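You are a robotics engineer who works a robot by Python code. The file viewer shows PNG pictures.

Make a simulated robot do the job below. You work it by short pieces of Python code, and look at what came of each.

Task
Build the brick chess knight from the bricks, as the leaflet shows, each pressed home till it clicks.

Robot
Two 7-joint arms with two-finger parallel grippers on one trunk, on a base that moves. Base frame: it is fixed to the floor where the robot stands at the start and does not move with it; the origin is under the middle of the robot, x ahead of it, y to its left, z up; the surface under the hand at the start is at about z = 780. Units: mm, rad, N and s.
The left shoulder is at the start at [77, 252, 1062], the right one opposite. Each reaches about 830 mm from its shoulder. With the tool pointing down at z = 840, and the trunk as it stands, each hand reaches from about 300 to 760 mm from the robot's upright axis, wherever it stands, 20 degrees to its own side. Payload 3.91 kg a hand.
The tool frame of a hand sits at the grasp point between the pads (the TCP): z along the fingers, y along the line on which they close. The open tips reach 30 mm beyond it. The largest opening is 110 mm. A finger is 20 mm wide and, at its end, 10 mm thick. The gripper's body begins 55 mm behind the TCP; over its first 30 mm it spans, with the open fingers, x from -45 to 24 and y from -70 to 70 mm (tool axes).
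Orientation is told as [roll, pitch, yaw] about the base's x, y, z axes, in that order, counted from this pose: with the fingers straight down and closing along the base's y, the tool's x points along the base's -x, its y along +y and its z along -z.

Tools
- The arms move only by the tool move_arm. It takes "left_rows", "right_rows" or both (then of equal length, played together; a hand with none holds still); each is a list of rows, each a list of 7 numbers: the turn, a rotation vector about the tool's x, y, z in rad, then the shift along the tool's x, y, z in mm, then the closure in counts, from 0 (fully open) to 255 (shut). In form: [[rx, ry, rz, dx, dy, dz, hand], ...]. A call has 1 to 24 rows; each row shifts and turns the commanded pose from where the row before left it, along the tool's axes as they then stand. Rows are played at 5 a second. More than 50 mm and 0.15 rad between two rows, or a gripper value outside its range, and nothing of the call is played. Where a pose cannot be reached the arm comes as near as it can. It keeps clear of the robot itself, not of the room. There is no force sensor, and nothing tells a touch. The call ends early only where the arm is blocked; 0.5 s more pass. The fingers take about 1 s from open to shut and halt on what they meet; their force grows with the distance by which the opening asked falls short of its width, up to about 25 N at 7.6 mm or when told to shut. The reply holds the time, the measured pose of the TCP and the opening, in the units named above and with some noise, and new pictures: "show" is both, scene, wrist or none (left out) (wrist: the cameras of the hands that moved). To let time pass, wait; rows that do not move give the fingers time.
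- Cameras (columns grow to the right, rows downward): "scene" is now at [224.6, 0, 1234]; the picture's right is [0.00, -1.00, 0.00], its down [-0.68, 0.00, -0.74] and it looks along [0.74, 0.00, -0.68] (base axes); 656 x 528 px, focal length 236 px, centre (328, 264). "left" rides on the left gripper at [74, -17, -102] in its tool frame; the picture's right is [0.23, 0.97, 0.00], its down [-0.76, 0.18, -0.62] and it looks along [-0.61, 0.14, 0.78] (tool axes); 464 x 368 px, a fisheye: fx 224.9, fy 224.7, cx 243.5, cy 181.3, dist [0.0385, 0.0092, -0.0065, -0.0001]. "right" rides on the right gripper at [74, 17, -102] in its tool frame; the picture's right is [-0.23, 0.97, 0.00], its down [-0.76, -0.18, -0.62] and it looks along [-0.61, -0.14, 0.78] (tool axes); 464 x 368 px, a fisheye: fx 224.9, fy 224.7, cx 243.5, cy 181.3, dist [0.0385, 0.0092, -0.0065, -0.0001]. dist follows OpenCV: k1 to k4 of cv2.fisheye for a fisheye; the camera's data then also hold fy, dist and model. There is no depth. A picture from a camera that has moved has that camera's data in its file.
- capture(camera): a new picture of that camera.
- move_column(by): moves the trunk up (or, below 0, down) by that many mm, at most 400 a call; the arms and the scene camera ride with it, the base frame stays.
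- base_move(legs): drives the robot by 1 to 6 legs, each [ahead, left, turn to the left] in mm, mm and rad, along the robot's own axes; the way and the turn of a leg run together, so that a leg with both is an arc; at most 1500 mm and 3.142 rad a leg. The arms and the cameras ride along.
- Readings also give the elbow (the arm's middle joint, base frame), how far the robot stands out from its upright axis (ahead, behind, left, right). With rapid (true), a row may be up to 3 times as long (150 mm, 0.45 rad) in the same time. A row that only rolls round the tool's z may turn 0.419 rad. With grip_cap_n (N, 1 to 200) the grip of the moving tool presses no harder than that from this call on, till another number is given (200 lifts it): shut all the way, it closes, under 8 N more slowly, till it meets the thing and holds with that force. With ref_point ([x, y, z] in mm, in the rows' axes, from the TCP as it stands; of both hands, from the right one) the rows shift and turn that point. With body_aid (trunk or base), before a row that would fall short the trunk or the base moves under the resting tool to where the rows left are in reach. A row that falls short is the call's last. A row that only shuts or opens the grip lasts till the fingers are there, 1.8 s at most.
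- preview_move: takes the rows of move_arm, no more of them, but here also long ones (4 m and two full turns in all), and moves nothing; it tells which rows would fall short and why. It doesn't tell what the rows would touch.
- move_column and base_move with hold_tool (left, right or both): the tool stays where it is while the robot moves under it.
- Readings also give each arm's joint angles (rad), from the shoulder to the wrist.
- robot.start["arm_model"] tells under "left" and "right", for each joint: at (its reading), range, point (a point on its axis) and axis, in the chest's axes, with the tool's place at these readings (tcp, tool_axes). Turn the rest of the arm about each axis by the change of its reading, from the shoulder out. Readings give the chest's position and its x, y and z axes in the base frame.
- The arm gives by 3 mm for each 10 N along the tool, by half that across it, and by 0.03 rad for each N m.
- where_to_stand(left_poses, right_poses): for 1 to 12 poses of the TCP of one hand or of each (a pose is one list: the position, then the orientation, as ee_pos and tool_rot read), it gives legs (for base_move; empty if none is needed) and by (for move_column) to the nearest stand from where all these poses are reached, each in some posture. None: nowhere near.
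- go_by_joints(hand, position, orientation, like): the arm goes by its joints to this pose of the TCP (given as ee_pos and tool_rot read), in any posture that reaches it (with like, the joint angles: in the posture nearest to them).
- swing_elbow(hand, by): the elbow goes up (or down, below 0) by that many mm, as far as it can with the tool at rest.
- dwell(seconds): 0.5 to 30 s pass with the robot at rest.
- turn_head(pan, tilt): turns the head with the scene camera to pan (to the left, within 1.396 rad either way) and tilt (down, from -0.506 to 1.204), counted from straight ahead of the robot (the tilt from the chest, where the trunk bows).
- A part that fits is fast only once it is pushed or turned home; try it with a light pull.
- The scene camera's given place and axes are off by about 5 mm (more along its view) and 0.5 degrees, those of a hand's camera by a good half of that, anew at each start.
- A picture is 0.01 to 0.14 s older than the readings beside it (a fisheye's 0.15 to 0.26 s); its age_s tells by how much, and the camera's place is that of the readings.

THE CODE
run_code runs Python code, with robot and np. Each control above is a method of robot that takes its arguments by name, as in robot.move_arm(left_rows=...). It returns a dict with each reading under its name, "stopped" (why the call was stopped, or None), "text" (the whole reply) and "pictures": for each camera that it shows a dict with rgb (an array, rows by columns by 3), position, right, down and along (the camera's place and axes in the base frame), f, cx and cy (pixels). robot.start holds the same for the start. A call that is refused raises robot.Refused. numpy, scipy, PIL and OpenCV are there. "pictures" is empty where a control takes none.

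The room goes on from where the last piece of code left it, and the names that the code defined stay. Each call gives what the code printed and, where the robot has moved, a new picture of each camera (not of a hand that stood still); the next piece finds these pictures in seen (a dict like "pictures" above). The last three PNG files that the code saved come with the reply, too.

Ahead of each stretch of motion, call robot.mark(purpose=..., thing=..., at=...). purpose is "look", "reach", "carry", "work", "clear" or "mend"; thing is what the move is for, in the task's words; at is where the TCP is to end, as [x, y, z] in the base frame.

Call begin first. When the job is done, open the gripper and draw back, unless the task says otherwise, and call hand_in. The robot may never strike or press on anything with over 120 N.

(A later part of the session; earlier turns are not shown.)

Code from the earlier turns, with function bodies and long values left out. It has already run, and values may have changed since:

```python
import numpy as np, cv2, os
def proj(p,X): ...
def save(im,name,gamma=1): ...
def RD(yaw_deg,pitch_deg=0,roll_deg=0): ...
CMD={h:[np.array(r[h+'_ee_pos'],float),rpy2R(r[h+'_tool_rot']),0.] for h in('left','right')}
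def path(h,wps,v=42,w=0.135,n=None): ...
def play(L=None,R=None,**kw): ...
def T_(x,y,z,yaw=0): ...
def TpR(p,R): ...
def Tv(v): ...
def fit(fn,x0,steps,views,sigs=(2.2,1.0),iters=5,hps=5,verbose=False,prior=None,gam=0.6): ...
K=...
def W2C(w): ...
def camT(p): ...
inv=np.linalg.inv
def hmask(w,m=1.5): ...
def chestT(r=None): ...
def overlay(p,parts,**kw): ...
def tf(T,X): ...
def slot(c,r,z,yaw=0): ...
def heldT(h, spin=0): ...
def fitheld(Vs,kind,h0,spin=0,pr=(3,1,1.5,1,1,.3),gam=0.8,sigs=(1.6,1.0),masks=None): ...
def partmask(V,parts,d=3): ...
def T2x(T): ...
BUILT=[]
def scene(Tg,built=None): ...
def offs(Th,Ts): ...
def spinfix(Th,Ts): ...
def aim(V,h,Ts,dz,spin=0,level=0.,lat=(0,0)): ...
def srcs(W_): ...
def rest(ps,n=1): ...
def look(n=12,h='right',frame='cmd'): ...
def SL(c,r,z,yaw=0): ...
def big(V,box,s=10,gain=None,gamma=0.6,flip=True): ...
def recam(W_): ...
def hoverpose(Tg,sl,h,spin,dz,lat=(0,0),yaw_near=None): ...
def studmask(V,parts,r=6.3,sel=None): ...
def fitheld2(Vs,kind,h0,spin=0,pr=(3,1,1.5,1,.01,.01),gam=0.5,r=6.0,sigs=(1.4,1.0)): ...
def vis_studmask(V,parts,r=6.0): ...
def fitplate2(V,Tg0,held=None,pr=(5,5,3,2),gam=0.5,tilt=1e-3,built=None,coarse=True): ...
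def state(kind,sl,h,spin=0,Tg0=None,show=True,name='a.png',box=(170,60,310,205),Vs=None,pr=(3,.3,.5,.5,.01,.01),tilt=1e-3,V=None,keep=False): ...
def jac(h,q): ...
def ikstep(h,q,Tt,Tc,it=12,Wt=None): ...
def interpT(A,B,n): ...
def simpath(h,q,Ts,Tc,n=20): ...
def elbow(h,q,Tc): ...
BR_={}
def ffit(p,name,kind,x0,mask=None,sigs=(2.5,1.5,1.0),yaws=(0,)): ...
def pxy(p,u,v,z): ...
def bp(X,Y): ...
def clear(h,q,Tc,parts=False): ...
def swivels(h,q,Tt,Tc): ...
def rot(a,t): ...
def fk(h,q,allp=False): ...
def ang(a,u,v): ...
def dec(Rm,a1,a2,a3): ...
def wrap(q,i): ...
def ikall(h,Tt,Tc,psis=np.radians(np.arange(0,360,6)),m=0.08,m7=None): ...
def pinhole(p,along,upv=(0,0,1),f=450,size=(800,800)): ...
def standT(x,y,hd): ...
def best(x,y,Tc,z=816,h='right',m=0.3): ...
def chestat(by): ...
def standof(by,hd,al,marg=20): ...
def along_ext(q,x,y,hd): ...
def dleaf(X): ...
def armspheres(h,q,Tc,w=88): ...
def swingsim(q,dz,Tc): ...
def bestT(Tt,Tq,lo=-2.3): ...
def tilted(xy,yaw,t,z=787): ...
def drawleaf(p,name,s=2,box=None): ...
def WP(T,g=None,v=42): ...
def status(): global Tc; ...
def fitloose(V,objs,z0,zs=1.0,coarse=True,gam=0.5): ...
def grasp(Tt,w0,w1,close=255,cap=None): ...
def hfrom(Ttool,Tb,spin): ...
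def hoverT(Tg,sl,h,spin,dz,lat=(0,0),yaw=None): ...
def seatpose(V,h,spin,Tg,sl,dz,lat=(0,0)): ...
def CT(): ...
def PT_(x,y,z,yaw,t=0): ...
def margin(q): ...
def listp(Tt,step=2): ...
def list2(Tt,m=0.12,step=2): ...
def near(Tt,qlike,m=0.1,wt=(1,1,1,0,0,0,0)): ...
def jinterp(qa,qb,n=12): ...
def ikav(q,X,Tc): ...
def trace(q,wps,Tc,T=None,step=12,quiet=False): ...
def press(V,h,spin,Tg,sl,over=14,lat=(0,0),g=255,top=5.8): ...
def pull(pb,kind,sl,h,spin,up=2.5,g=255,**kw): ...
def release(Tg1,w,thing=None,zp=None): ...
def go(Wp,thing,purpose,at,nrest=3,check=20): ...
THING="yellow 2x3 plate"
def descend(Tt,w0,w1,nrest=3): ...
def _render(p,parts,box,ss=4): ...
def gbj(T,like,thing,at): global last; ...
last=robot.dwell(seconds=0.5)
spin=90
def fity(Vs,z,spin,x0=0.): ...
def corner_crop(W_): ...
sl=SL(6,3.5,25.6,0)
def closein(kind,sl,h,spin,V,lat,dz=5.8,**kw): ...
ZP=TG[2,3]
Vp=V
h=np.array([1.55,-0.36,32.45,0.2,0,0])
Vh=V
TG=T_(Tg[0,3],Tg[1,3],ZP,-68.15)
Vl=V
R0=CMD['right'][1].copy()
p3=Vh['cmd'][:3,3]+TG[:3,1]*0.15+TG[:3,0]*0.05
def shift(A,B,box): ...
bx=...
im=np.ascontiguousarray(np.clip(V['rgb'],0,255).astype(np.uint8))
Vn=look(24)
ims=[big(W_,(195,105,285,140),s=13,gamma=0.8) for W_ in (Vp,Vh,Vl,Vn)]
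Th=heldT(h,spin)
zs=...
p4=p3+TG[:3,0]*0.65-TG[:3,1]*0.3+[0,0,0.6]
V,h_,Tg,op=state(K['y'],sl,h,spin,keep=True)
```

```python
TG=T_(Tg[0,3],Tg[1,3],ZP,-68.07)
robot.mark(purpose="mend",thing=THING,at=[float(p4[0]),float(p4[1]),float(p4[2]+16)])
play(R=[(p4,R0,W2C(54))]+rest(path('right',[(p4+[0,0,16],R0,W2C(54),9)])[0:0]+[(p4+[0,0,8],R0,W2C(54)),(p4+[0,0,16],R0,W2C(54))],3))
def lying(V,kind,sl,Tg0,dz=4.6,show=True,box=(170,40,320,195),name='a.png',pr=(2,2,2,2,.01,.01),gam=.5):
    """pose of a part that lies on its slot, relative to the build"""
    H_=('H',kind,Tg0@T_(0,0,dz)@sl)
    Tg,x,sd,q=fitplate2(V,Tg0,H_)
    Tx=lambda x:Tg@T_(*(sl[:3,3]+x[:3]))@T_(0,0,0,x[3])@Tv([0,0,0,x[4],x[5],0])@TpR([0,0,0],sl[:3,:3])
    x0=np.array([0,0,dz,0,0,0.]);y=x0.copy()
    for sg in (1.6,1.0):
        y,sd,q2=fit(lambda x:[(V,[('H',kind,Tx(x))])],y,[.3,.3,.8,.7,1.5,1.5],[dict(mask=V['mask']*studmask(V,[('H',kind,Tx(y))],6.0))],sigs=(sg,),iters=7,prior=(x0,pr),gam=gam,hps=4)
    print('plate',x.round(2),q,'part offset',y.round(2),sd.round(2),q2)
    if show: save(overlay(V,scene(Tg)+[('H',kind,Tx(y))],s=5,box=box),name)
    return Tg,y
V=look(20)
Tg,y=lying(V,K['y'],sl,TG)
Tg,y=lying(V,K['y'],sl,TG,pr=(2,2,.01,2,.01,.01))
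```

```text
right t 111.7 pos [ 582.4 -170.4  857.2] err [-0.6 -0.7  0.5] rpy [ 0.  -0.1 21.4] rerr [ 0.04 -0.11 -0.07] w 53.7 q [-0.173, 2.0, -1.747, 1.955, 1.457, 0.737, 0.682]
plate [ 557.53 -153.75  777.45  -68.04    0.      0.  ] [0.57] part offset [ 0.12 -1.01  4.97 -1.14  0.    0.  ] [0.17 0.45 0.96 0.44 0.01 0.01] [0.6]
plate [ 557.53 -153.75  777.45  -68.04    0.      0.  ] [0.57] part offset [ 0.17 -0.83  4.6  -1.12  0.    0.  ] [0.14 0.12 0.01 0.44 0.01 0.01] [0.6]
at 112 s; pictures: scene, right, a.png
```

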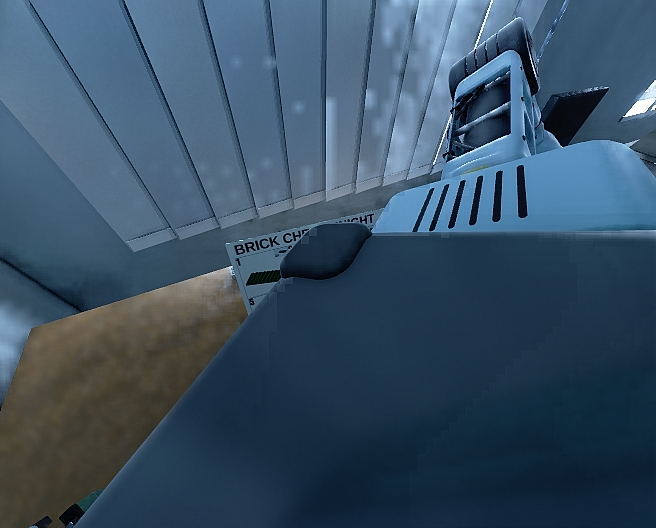

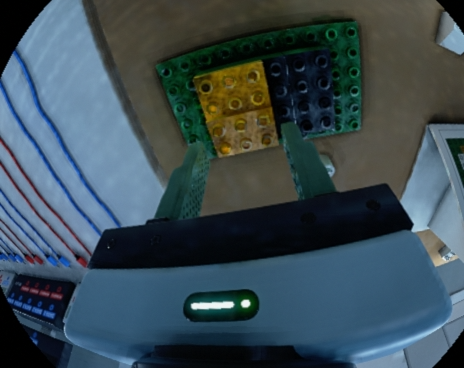

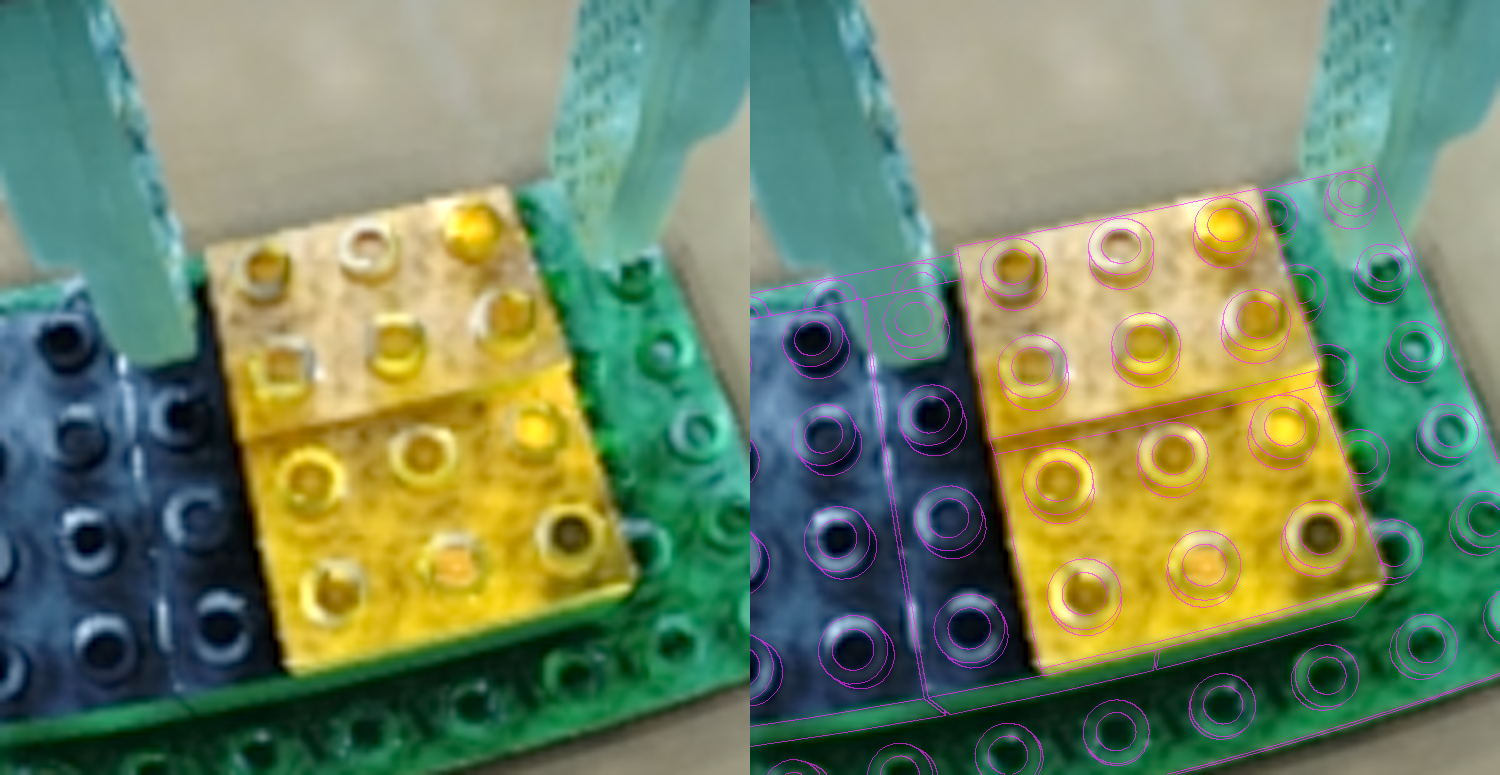

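```python
Vly=V
TG=T_(Tg[0,3],Tg[1,3],ZP,-68.05)
c=(TG@sl)[:3,3];zs_=c[2]+6.4+4.6+31.5
pc=np.r_[c[:2],zs_];g22=W2C(22);pn=CMD['right'][0].copy()
robot.mark(purpose="work",thing=THING,at=[float(v) for v in pc])
rows=[((pn+np.r_[c[:2],pn[2]])/2-[0,0,.5],R0,g22),(pc+[0,0,10],R0,g22),(pc+[0,0,7],R0,g22),(pc+[0,0,4],R0,g22),(pc+[0,0,0],R0,g22),(pc-[0,0,4],R0,g22),(pc-[0,0,8],R0,g22),(pc-[0,0,12],R0,g22)]
play(R=rest(rows,3))
V=look(20)
d=V['read'][:3,3]-V['cmd'][:3,3];print(d, 'seat z',zs_)
Tg,y=lying(V,K['y'],sl,T_(0,0,-d[2])@TG,dz=0,pr=(2,2,3,2,.01,.01))
print('TCP above plate', V['cmd'][2,3]-Tg[2,3], 'tip length if seated', V['cmd'][2,3]-Tg[2,3]-36.6)
```

```text
right t 114.0 pos [ 583.  -170.6  844.5] err [ 1.7 -0.6 12. ] rpy [-0.3  0.  21.3] rerr [-0.27 -0.1  -0.18] w 21.9 q [-0.164, 1.97, -1.738, 1.936, 1.475, 0.716, 0.668]
[ 1.65710907 -0.56740626 11.98961585] seat z 844.5103841508852
plate [ 557.78 -153.05  763.65  -68.2     0.      0.  ] [0.57] part offset [ 0.49  0.19 -2.59  0.47 -0.   -0.  ] [0.26 0.82 1.63 1.   0.01 0.01] [0.64]
TCP above plate 68.86422361014922 tip length if seated 32.26422361014922
at 114 s; pictures: scene, right, a.png
```

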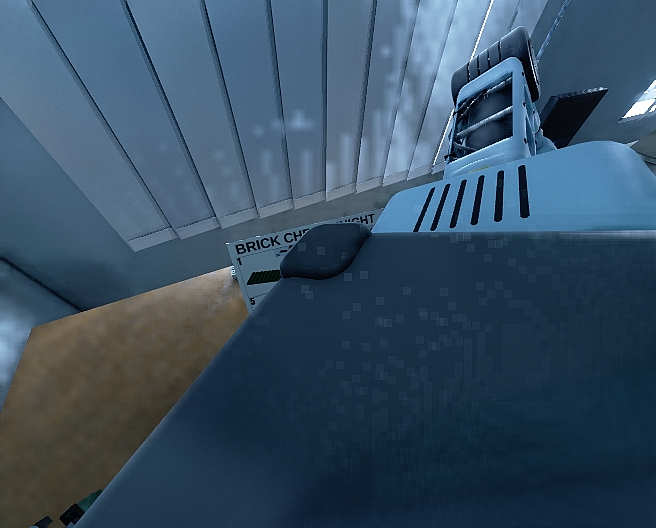

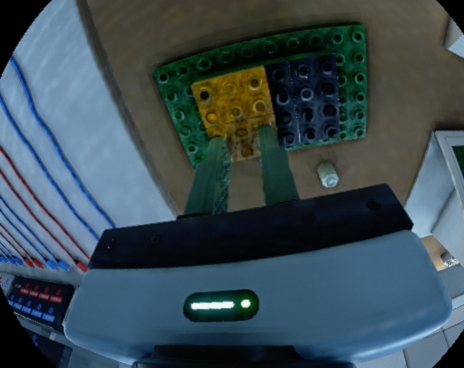

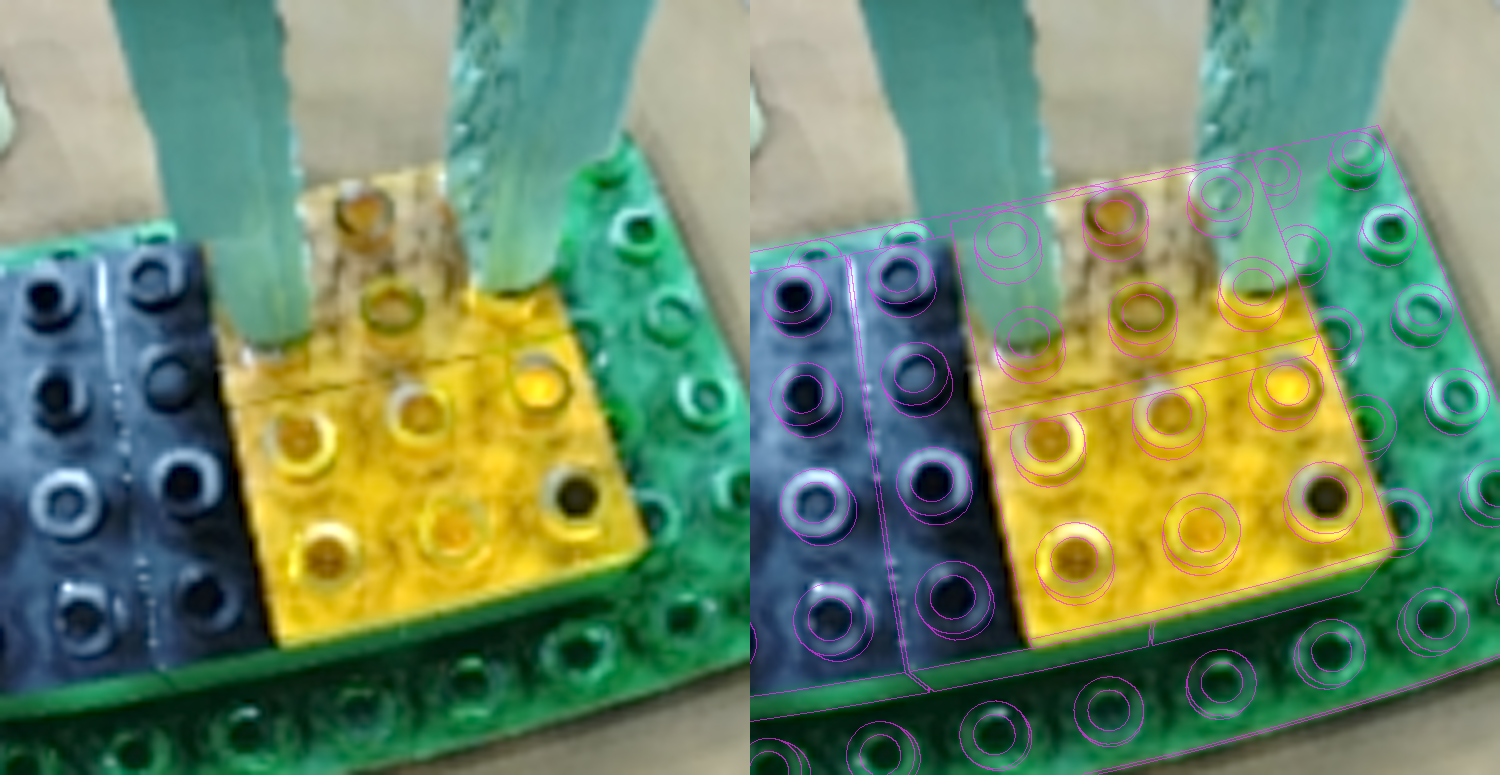

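```python
BUILT.append(('y2',K['y'],sl.copy()))
TIP=32.3
TG=T_(Tg[0,3],Tg[1,3],ZP,-68.1)
print(BR_)
Tc=chestT();q0=last['right_joint angles']
up_=PT_(583,-170,875,21.4)
for yw in (-38,142):
    print('yaw',yw)
    ys=np.interp([.35,.65,1],[0,1],[21.4,yw])
    q=trace(q0,[up_,PT_(760,-70,900,ys[0]),PT_(830,80,900,ys[1]),PT_(802,218,875,yw),PT_(802,218,816,yw)],Tc)
```

```text
{'y3': (('b', 3, 2, 6.4), array([801.69894113, 217.98165506,  52.88866914])), 'w22b': (('b', 2, 2, 19.2), array([771.92378536, 284.49820552, -26.98842064])), 'y4': (('b', 3, 2, 6.4), array([761.64180808, 362.52169598, -48.01157719])), 'ws3': (('s', 2, 2, 19.2), array([ 768.64875802,  444.41778728, -149.98083821])), 'w23b': (('b', 3, 2, 19.2), array([732.54084484, 526.20164208, -72.46819741])), 'w24': (('b', 4, 2, 19.2), array([852.92881837,  95.97039452, -22.38098609])), 'w26': (('b', 6, 2, 19.2), array([842.77513882,  -0.5897018 ,  13.20012739])), 'ks1': (('s', 2, 2, 19.2), array([ 842.13594553, -114.08948576,   49.82235763])), 'ks2': (('s', 2, 2, 19.2), array([ 905.91065769, -107.74338488,    6.20142621])), 'k24c': (('b', 4, 2, 19.2), array([674.61635047, 482.26343918, -46.31586429]))}
yaw -38
  to [ 583. -170.  875.] arm 122 hand 122 j2 0.53 err 0.000 dq 0.03 [-0.19  2.03 -1.77  1.97  1.42  0.77  0.71] E [ 659.   36. 1282.]
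  to [760. -70. 900.] arm 60 hand 67 j2 0.26 err 0.000 dq 0.07 [-0.5   2.3  -1.31  1.73  1.11  0.79  1.82] E [ 675.  143. 1296.]
  to [830.  80. 900.] arm 52 hand 8 j2 0.08 err 0.000 dq 0.11 [-0.51  2.49 -0.99  1.64  0.8   0.68  2.7 ] E [ 662.  205. 1317.]
  to [802. 218. 875.] arm 35 hand 30 j2 0.00 err 0.108 dq 0.09 [-0.66  2.57 -0.77  1.78  1.04  0.61  3.  ] E [ 662.  249. 1290.]
  to [802. 218. 816.] arm 30 hand 31 j2 0.00 err 0.092 dq 0.04 [-0.8   2.57 -0.67  1.68  1.11  0.55  3.  ] E [ 669.  263. 1252.]
yaw 142
  to [ 583. -170.  875.] arm 122 hand 122 j2 0.53 err 0.000 dq 0.03 [-0.19  2.03 -1.77  1.97  1.42  0.77  0.71] E [ 659.   36. 1282.]
  to [760. -70. 900.] arm 66 hand 61 j2 0.28 err 0.000 dq 0.03 [-0.37  2.28 -1.33  1.73  0.99  0.71  0.79] E [ 667.  123. 1312.]
  to [830.  80. 900.] arm 58 hand 44 j2 0.16 err 0.000 dq 0.08 [-0.35  2.4  -0.94  1.65  0.5   0.58  0.87] E [ 658.  163. 1333.]
  to [802. 218. 875.] arm 73 hand 68 j2 0.16 err 0.000 dq 0.06 [-0.34  2.4  -0.52  1.75 -0.24  0.42  1.01] E [ 657.  173. 1334.]
  to [802. 218. 816.] arm 47 hand 59 j2 0.18 err 0.000 dq 0.05 [-0.53  2.33 -0.4   1.67 -0.25  0.34  1.02] E [ 678.  180. 1286.]
at 114 s; pictures: none, as the robot has not moved
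```

```python
THING='yellow 2x3 plate'
pn=CMD['right'][0].copy()
Wp=[(TpR(pn+[0,0,20],R0),g22,12),(PT_(600,-162,880,26),W2C(30),30),(PT_(760,-70,900,63),W2C(56)),(PT_(830,80,900,100),None),(PT_(802,218,858,142),None)]
ok=go(Wp,THING,'reach',[802,218,816])
V=look(20)
x,ims=fitloose(V,[(K['y'],BR_['y3'][1])],776.4,zs=1.5)
save(ims[0],'a.png');save(big(V,(0,0,464,368),s=2),'b.png')
```

```text
sim worst clear 44 margin 0.16 err 0.000 dq 0.08 q6min 0.39 [-0.41  2.4  -0.5   1.73 -0.15  0.39  0.94]
right t 118.5 pos [800.2 219.8 855.3] err [-1.8  1.8 -2.7] rpy [  0.1   0.2 141.9] rerr [-0.19 -0.15 -0.08] w 55.8 q [-0.48, 2.489, -0.545, 1.733, 0.173, 0.379, 0.682]
clear arm 63 hand 69 chest [143.0, 271.1, 1183.6] Lelbow along 631 fk-read [ 0.7 -0.1 -0.3]
outline [[799.9, 217.9, 48.9]] | studs z 778.21(0.98) [[800.94, 217.95, 48.91]] [0.62]
at 119 s; pictures: scene, right, a.png, b.png
```

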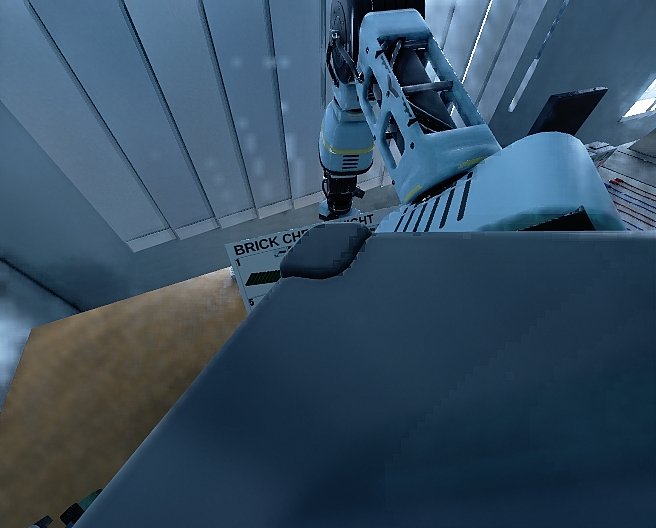

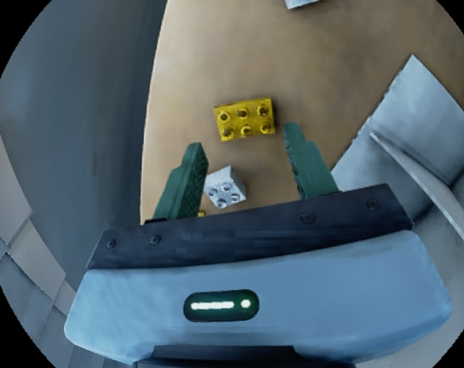

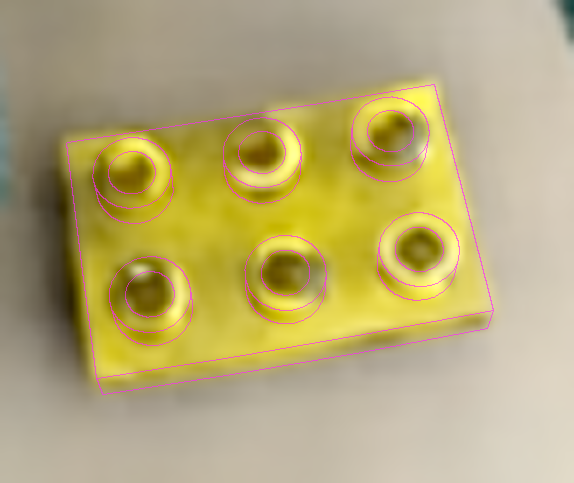

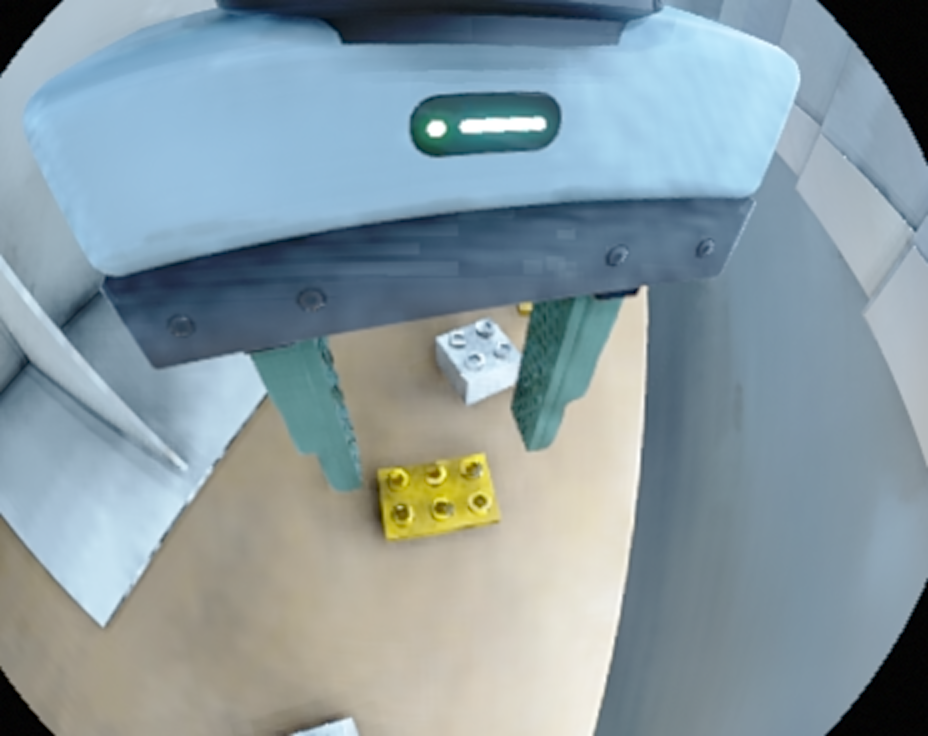

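```python
x,ims=fitloose(V,[(K['y'],x[1:4])],779.5,zs=0.7)
Vh=V
Tb=T_(x[1],x[2],x[0],x[3]);spin=90
h=np.array([0,-0.28,39.6,0,0,0.])
Tt=Tb@inv(heldT(h,spin))
if Tt[:3,1]@RD(142)[:,1]<0: Tb=Tb@T_(0,0,0,180);Tt=Tb@inv(heldT(h,spin))
print(Tt.round(2))
robot.mark(purpose='reach',thing=THING,at=[float(v) for v in Tt[:3,3]])
descend(Tt,54,52)
V=look(20)
x,ims=fitloose(V,[(K['y'],T2x(Tb)[[0,1,3]])],x[0],zs=2,coarse=False)
print('h now',hfrom(V['tool'],T_(x[1],x[2],x[0],x[3]),spin).round(2))
save(ims[0],'a.png');status()
```

```text
outline [[801.0, 217.2, 48.9]] | studs z 779.52(0.63) [[801.22, 217.49, 48.88]] [0.62]
[[  0.75  -0.66   0.   801.04]
 [ -0.66  -0.75   0.   217.28]
 [  0.     0.    -1.   819.12]
 [  0.     0.     0.     1.  ]]
right t 119.8 pos [801.5 215.7 817.3] err [ 0.5 -1.6 -1.8] rpy [  0.1   0.1 138.8] rerr [-0.16 -0.01 -0.11] w 52.1 q [-0.595, 2.442, -0.475, 1.677, 0.197, 0.335, 0.712]
outline [[801.2, 217.5, -131.1]] | studs z 778.58(0.57) [[800.07, 218.35, -130.78]] [0.69]
h now [-1.44 -0.17 40.55  0.35  0.    0.  ]
clear arm 49 hand 59 chest [142.9, 271.0, 1183.6] Lelbow along 631 fk-read [0.1 1.3 0.5]
at 120 s; pictures: scene, right, a.png
```

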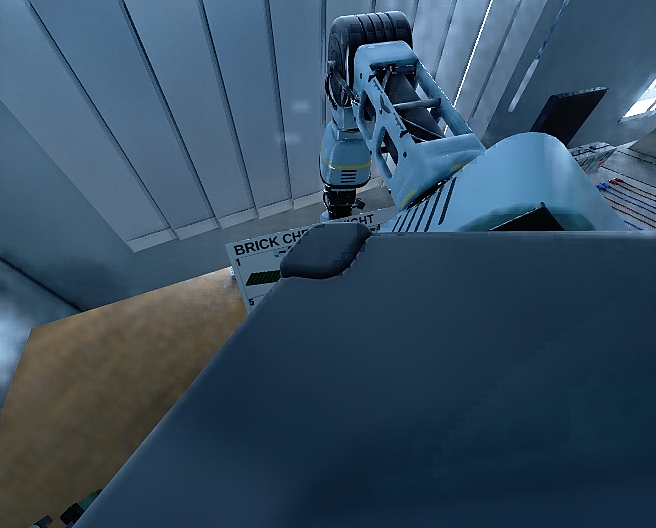

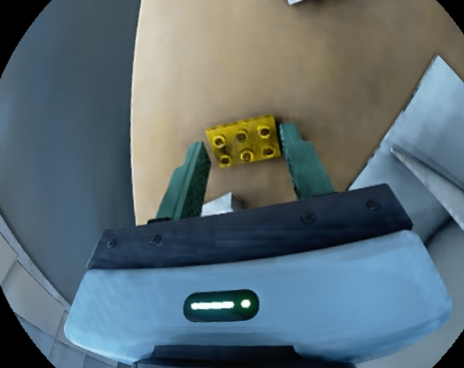

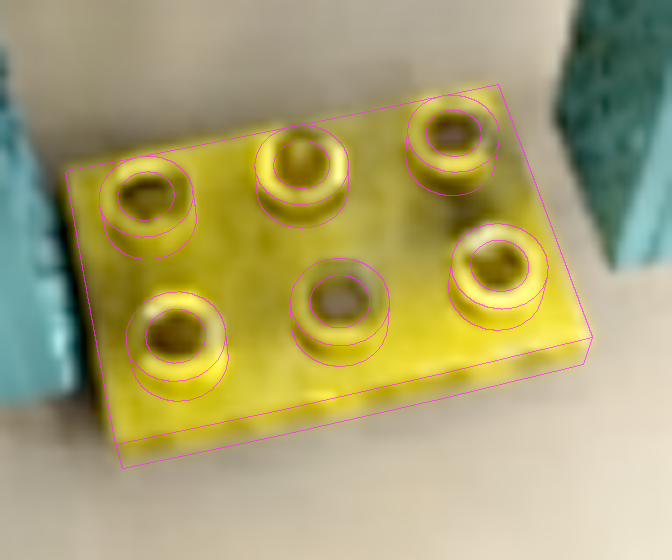

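```python
Tt=CT()@T_(-1.1,0.1,0.7)
pg,Rg=Tt[:3,3],Tt[:3,:3]
play(R=[(pg,Rg,W2C(52)),(pg,Rg,255),(pg,Rg,255),(pg,Rg,255)])
V=look(20);print(V['w'])
h=np.array([0,-.28,39.7,0.2,0,0])
for pr in [(3,.5,3,.5,.01,.01)]:
    hh,sd,q=fitheld2([V],K['y'],h,spin,pr=pr,gam=.5)
    hb,sdb,qb=fitheld([V],K['y'],hh,spin,pr=pr,gam=.7,masks=[hmask(V['w'],m=.5)],sigs=(1.4,1.0))
    print(pr,'studs',hh.round(2),sd.round(2),q,'outline',hb.round(2),sdb.round(2),qb)
save(overlay(V,[('H',K['y'],V['tool']@heldT(hh,spin))],s=6,box=(190,100,300,185)),'a.png')
```

```text
right t 120.9 pos [800.  217.8 816.5] err [-0.1 -0.1 -1.9] rpy [  0.1   0.  138.8] rerr [-0.09  0.08 -0.11] w 40.8 q [-0.597, 2.443, -0.471, 1.679, 0.197, 0.333, 0.714]
40.8
(3, 0.5, 3, 0.5, 0.01, 0.01) studs [-0.32 -0.59 40.01 -0.01 -0.   -0.  ] [0.32 0.11 0.63 0.23 0.01 0.01] [0.73] outline [-0.46 -0.61 40.1   0.04 -0.    0.  ] [0.23 0.08 0.45 0.18 0.01 0.01] [0.7]
at 121 s; pictures: scene, right, a.png
```

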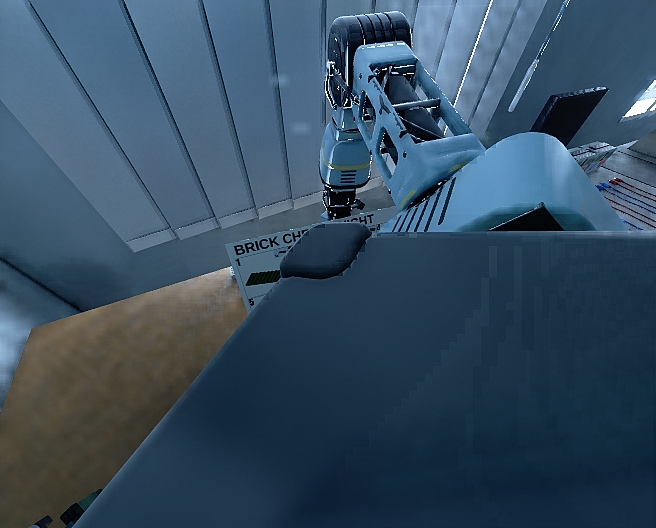

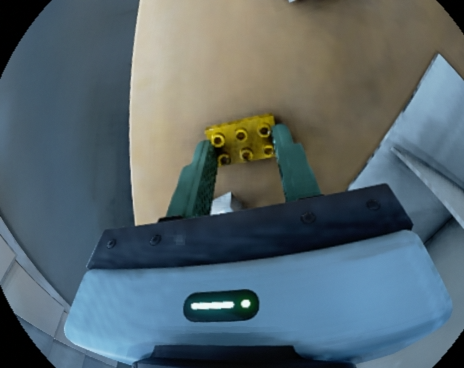

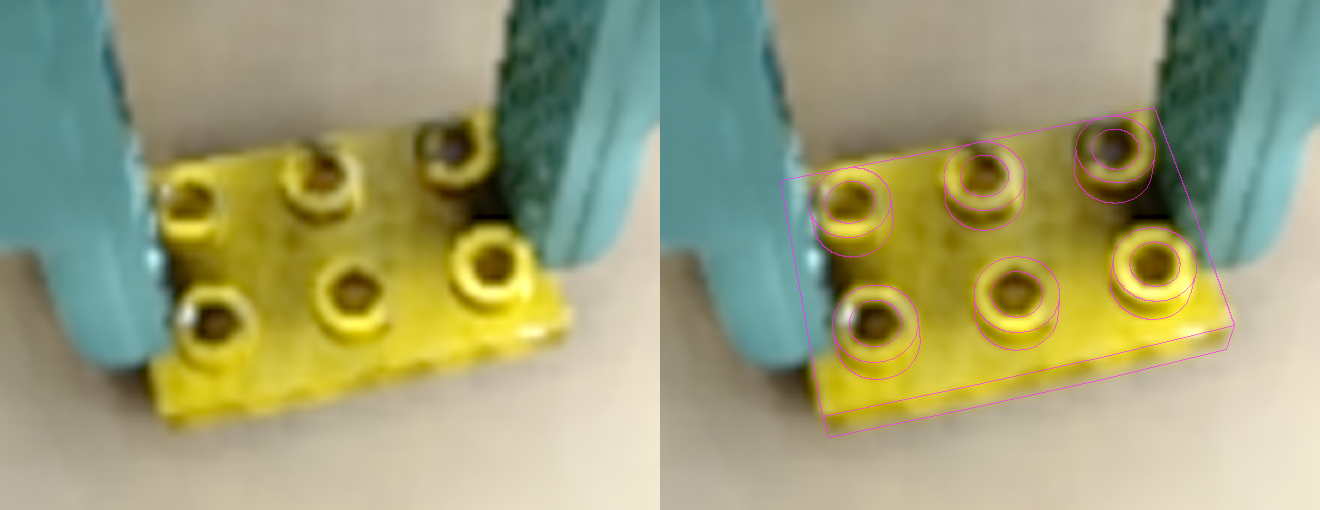

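```python
h=np.array([-0.39,-0.58,40.0,0.05,0,0]);Vg=V
sl=SL(3,1.5,25.6,0)
Th_=hoverT(TG,sl,h,spin,15,yaw=22)
pn=CMD['right'][0].copy()
Wp=[(TpR(pn+[0,0,45],CMD['right'][1]),255,24),(PT_(830,80,900,102),None),(PT_(760,-70,905,66),None),(T_(0,0,30)@Th_,None),(Th_,None,16)]
ok=go(Wp,THING,'carry',hoverT(TG,sl,h,spin,0,yaw=22)[:3,3])
V,h_,Tg,op=state(K['y'],sl,h,spin,pr=(3,.3,.6,.5,.01,.01),box=(170,40,330,200))
```

```text
sim worst clear 43 margin 0.13 err 0.000 dq 0.09 q6min 0.07 [ 0.9   2.32 -2.26  2.16  0.57  0.07  1.17]
right t 125.6 pos [ 533.9 -136.   857.8] err [0.5 0.4 0.8] rpy [-0.1  0.3 21.9] rerr [-0.16  0.24  0.04] w 40.8 q [0.848, 2.295, -2.248, 2.155, 0.923, 0.098, 0.836]
clear arm 168 hand 102 chest [143.4, 270.6, 1182.2] Lelbow along 630 fk-read [ 0.6  0.2 -2.8]
held [-0.41 -0.39 39.97 -0.24 -0.   -0.  ] [0.77] plate [ 558.18 -153.6   778.15  -68.2     0.      0.  ] [0.6] 
  OFFSET (plate axes) [-0.82 -0.18 13.28 -0.19] read-cmd [0.5 0.4 0.8]
at 126 s; pictures: scene, right, a.png
```

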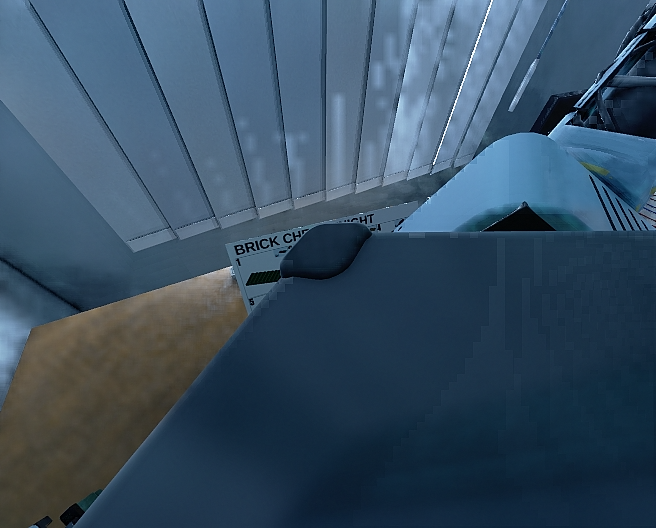

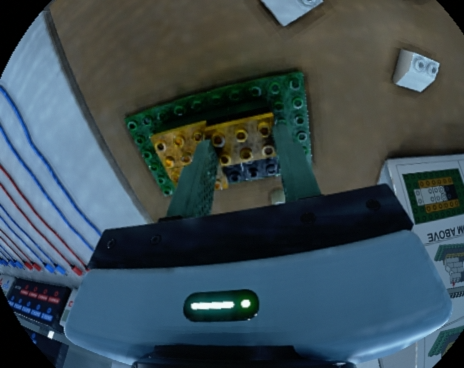

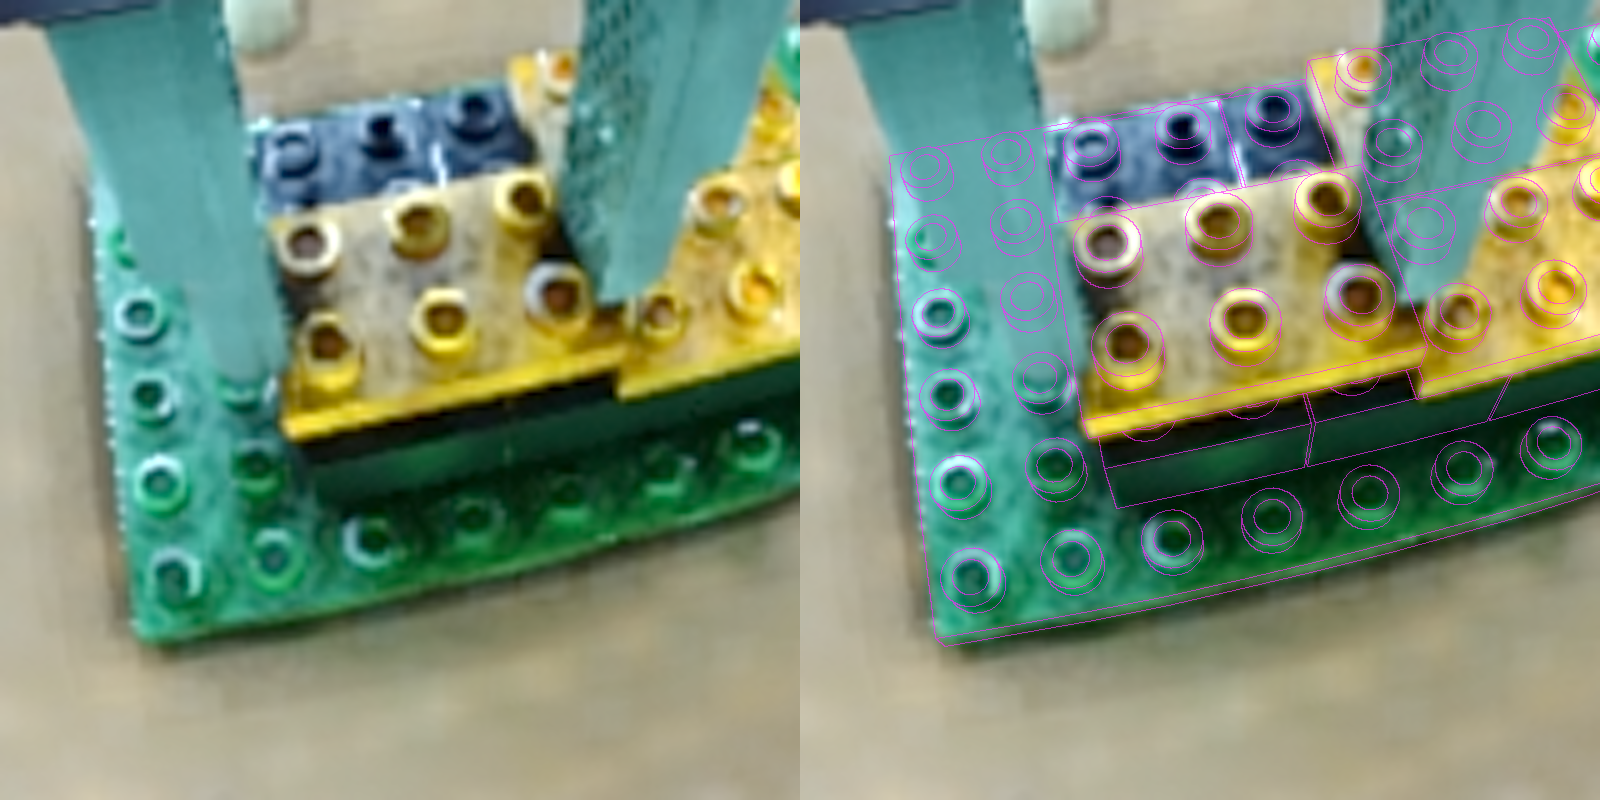

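```python
h=np.array([-0.40,-0.45,40.0,-0.05,0,0])
ZP=777.5
def setTG(Tg,z=None):
    global TG
    # slide the fitted pose along the line of sight to the height z
    z=ZP if z is None else z
    c=camT(V)[:3,3];d=Tg[:3,3]+[0,0,20]-c;p=Tg[:3,3]+d*(z-Tg[2,3])/d[2]
    TG=T_(p[0],p[1],z,T2x(Tg)[3]);return T2x(TG).round(2)
print(setTG(Tg))
pa,Ra=seatpose(V,h,spin,TG,sl,8.5,(-.15,0));pb,_=seatpose(V,h,spin,TG,sl,4.6,(-.15,0))
play(R=rest([(pa,Ra,255),(pb,Ra,255)],3))
V,h_,Tg,op=state(K['y'],sl,h,spin,keep=True,box=(170,40,330,200))
```

```text
[ 558.58 -153.62  777.5   -68.2 ]
right t 126.7 pos [ 534.6 -136.7  846.8] err [ 0.4  0.2 -0.9] rpy [-0.1  0.2 21.9] rerr [-0.12  0.14  0.03] w 40.8 q [0.888, 2.281, -2.269, 2.14, 0.925, 0.08, 0.831]
held [-0.4  -0.45 40.   -0.05  0.    0.  ] None plate [ 557.87 -153.54  776.82  -68.36    0.      0.  ] [0.6] 
  OFFSET (plate axes) [0.23 0.56 5.28 0.16] read-cmd [ 0.4  0.2 -0.9]
at 127 s; pictures: scene, right, a.png
```

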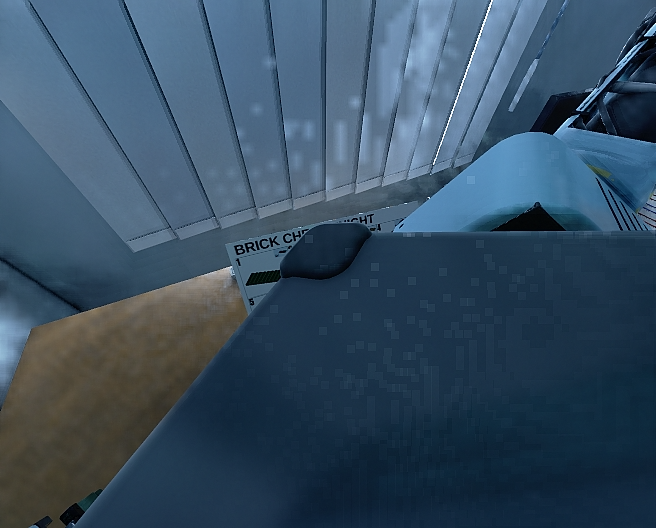

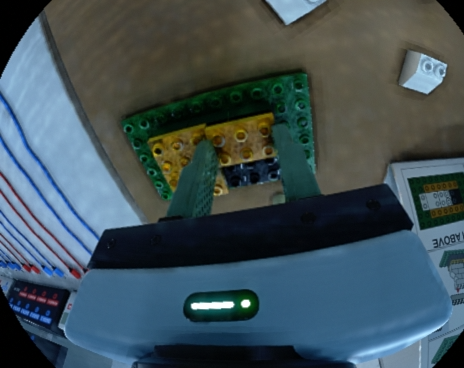

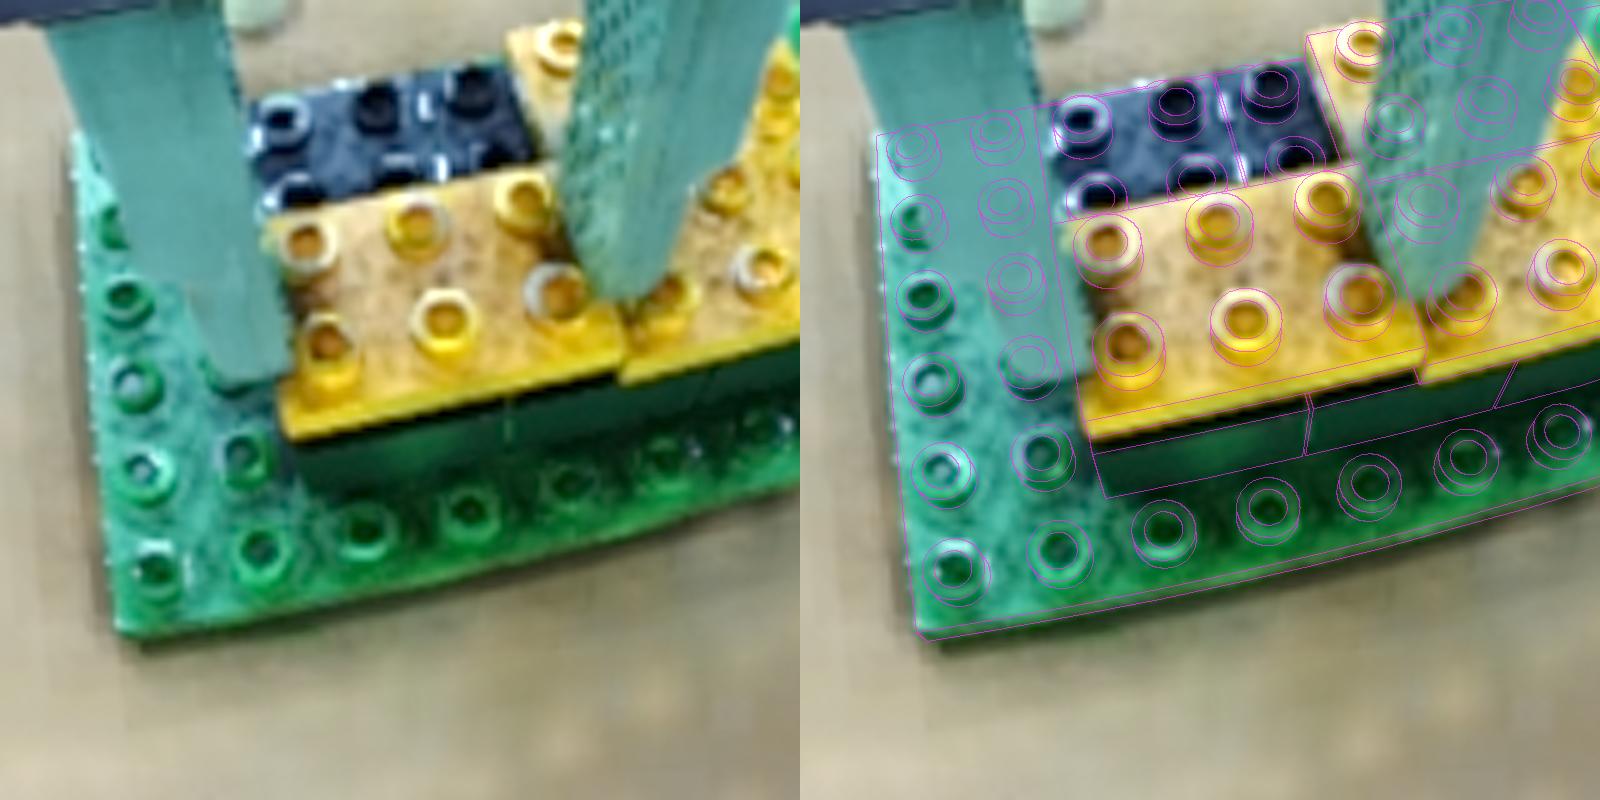

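```python
ZP=777.1;print(setTG(Tg))
pb,Ra=seatpose(V,h,spin,TG,sl,3.7,(-.05,0));print(pb-CMD['right'][0])
play(R=rest([(pb,Ra,255)],3))
V,h_,Tg,op=state(K['y'],sl,h,spin,keep=True,box=(170,40,330,200))
```

```text
[ 557.69 -153.53  777.1   -68.36]
[-0.80142473  0.06738223 -1.3       ]
right t 127.6 pos [ 533.4 -136.7  847. ] err [-0.   0.1  0.6] rpy [-0.1  0.3 21.9] rerr [-0.16  0.24  0.19] w 40.8 q [0.899, 2.283, -2.274, 2.14, 0.925, 0.073, 0.827]
held [-0.4  -0.45 40.   -0.05  0.    0.  ] None plate [ 557.95 -153.57  776.75  -68.34    0.      0.  ] [0.63] 
  OFFSET (plate axes) [-0.19 -0.22  4.05 -0.02] read-cmd [-0.   0.1  0.6]
at 128 s; pictures: scene, a.png
```

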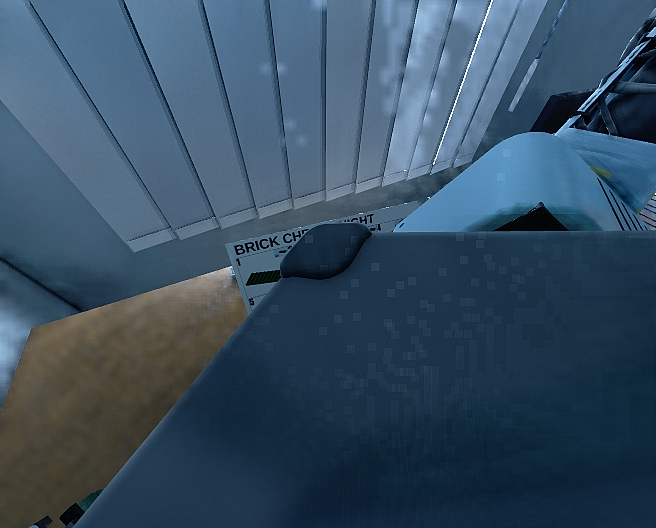

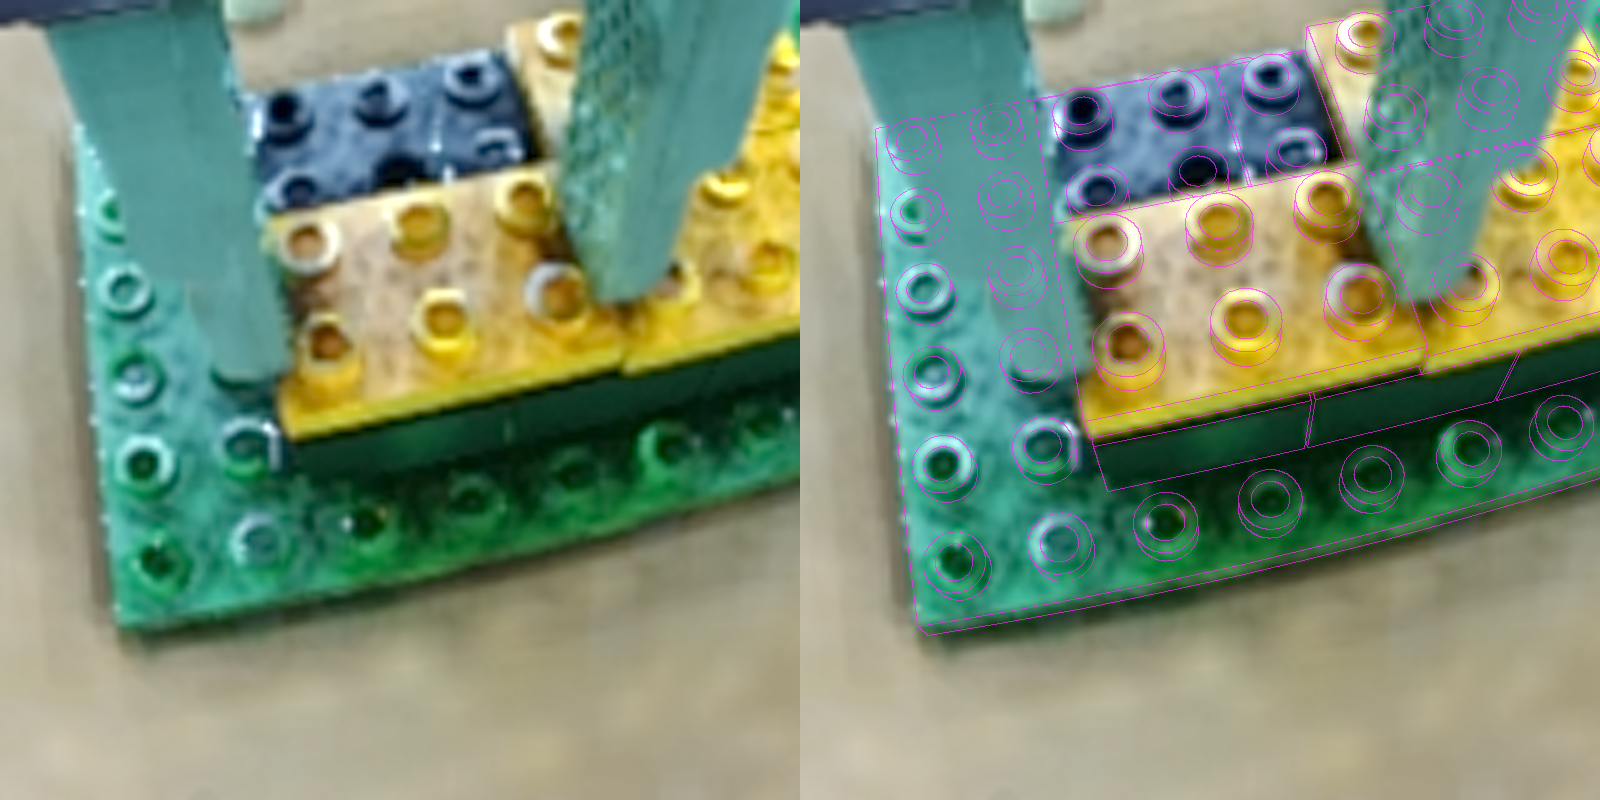

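```python
def toppress(sl,kind,w=22,over=12,off=(0,0)):
    global pc
    c=(TG@T_(off[0],off[1],0)@sl)[:3,3];zs_=c[2]+kind[3]+4.6+TIP
    pc=np.r_[c[:2],zs_];g=W2C(w);pn=CMD['right'][0].copy();Rn=CMD['right'][1]
    robot.mark(purpose="work",thing=THING,at=[float(v) for v in pc])
    rows=[(np.r_[c[:2],pn[2]],Rn,g),(pc+[0,0,min(7,pn[2]-zs_)],Rn,g)]+[(pc+[0,0,z],Rn,g) for z in np.linspace(3.5,-over,5)]
    play(R=rest(rows,3))
print(setTG(Tg))
pn=CMD['right'][0].copy();Rn=CMD['right'][1]
robot.mark(purpose="clear",thing=THING,at=[float(pn[0]),float(pn[1]),float(pn[2]+9)])
play(R=rest([(pn,Rn,W2C(46)),(pn+[0,0,9],Rn,W2C(46))],3))
V=look(20)
Tg,y=lying(V,K['y'],sl,TG,dz=3.2,pr=(2,2,.5,2,.01,.01),box=(170,40,330,200))
if np.abs(y[:2]).max()<.9 and abs(y[3])<1.8:
    toppress(sl,K['y'])
    V=look(20);d=V['read'][:3,3]-V['cmd'][:3,3]
    Tg,y=lying(V,K['y'],sl,T_(0,0,-d[2])@TG,dz=0,pr=(2,2,3,2,.01,.01),name='b.png',box=(170,40,330,200))
    print('tip length if seated', V['cmd'][2,3]-Tg[2,3]-36.6)
```

```text
[ 557.73 -153.56  777.1   -68.34]
right t 129.2 pos [ 533.  -137.7  855.8] err [-0.4 -0.9  0.4] rpy [-0.1  0.2 21.9] rerr [-0.12  0.14  0.19] w 46.8 q [0.857, 2.297, -2.257, 2.154, 0.923, 0.096, 0.833]
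plate [ 558.69 -153.02  777.39  -68.49    0.      0.  ] [0.63] part offset [ 0.13  0.08  3.21  0.24  0.   -0.  ] [0.14 0.26 0.45 0.47 0.01 0.01] [0.55]
right t 131.8 pos [ 533.7 -137.9  845.3] err [-0.3 -0.7 11.3] rpy [-0.2 -0.2 21.8] rerr [-0.1  -0.22  0.14] w 21.8 q [0.92, 2.286, -2.286, 2.133, 0.925, 0.07, 0.819]
plate [ 557.83 -153.3   765.02  -68.57    0.      0.  ] [0.64] part offset [ 0.51 -0.07 -1.82 -0.12 -0.    0.  ] [0.32 0.83 1.67 1.05 0.01 0.01] [0.56]
tip length if seated 32.384866731018086
at 132 s; pictures: scene, right, a.png, b.png
```

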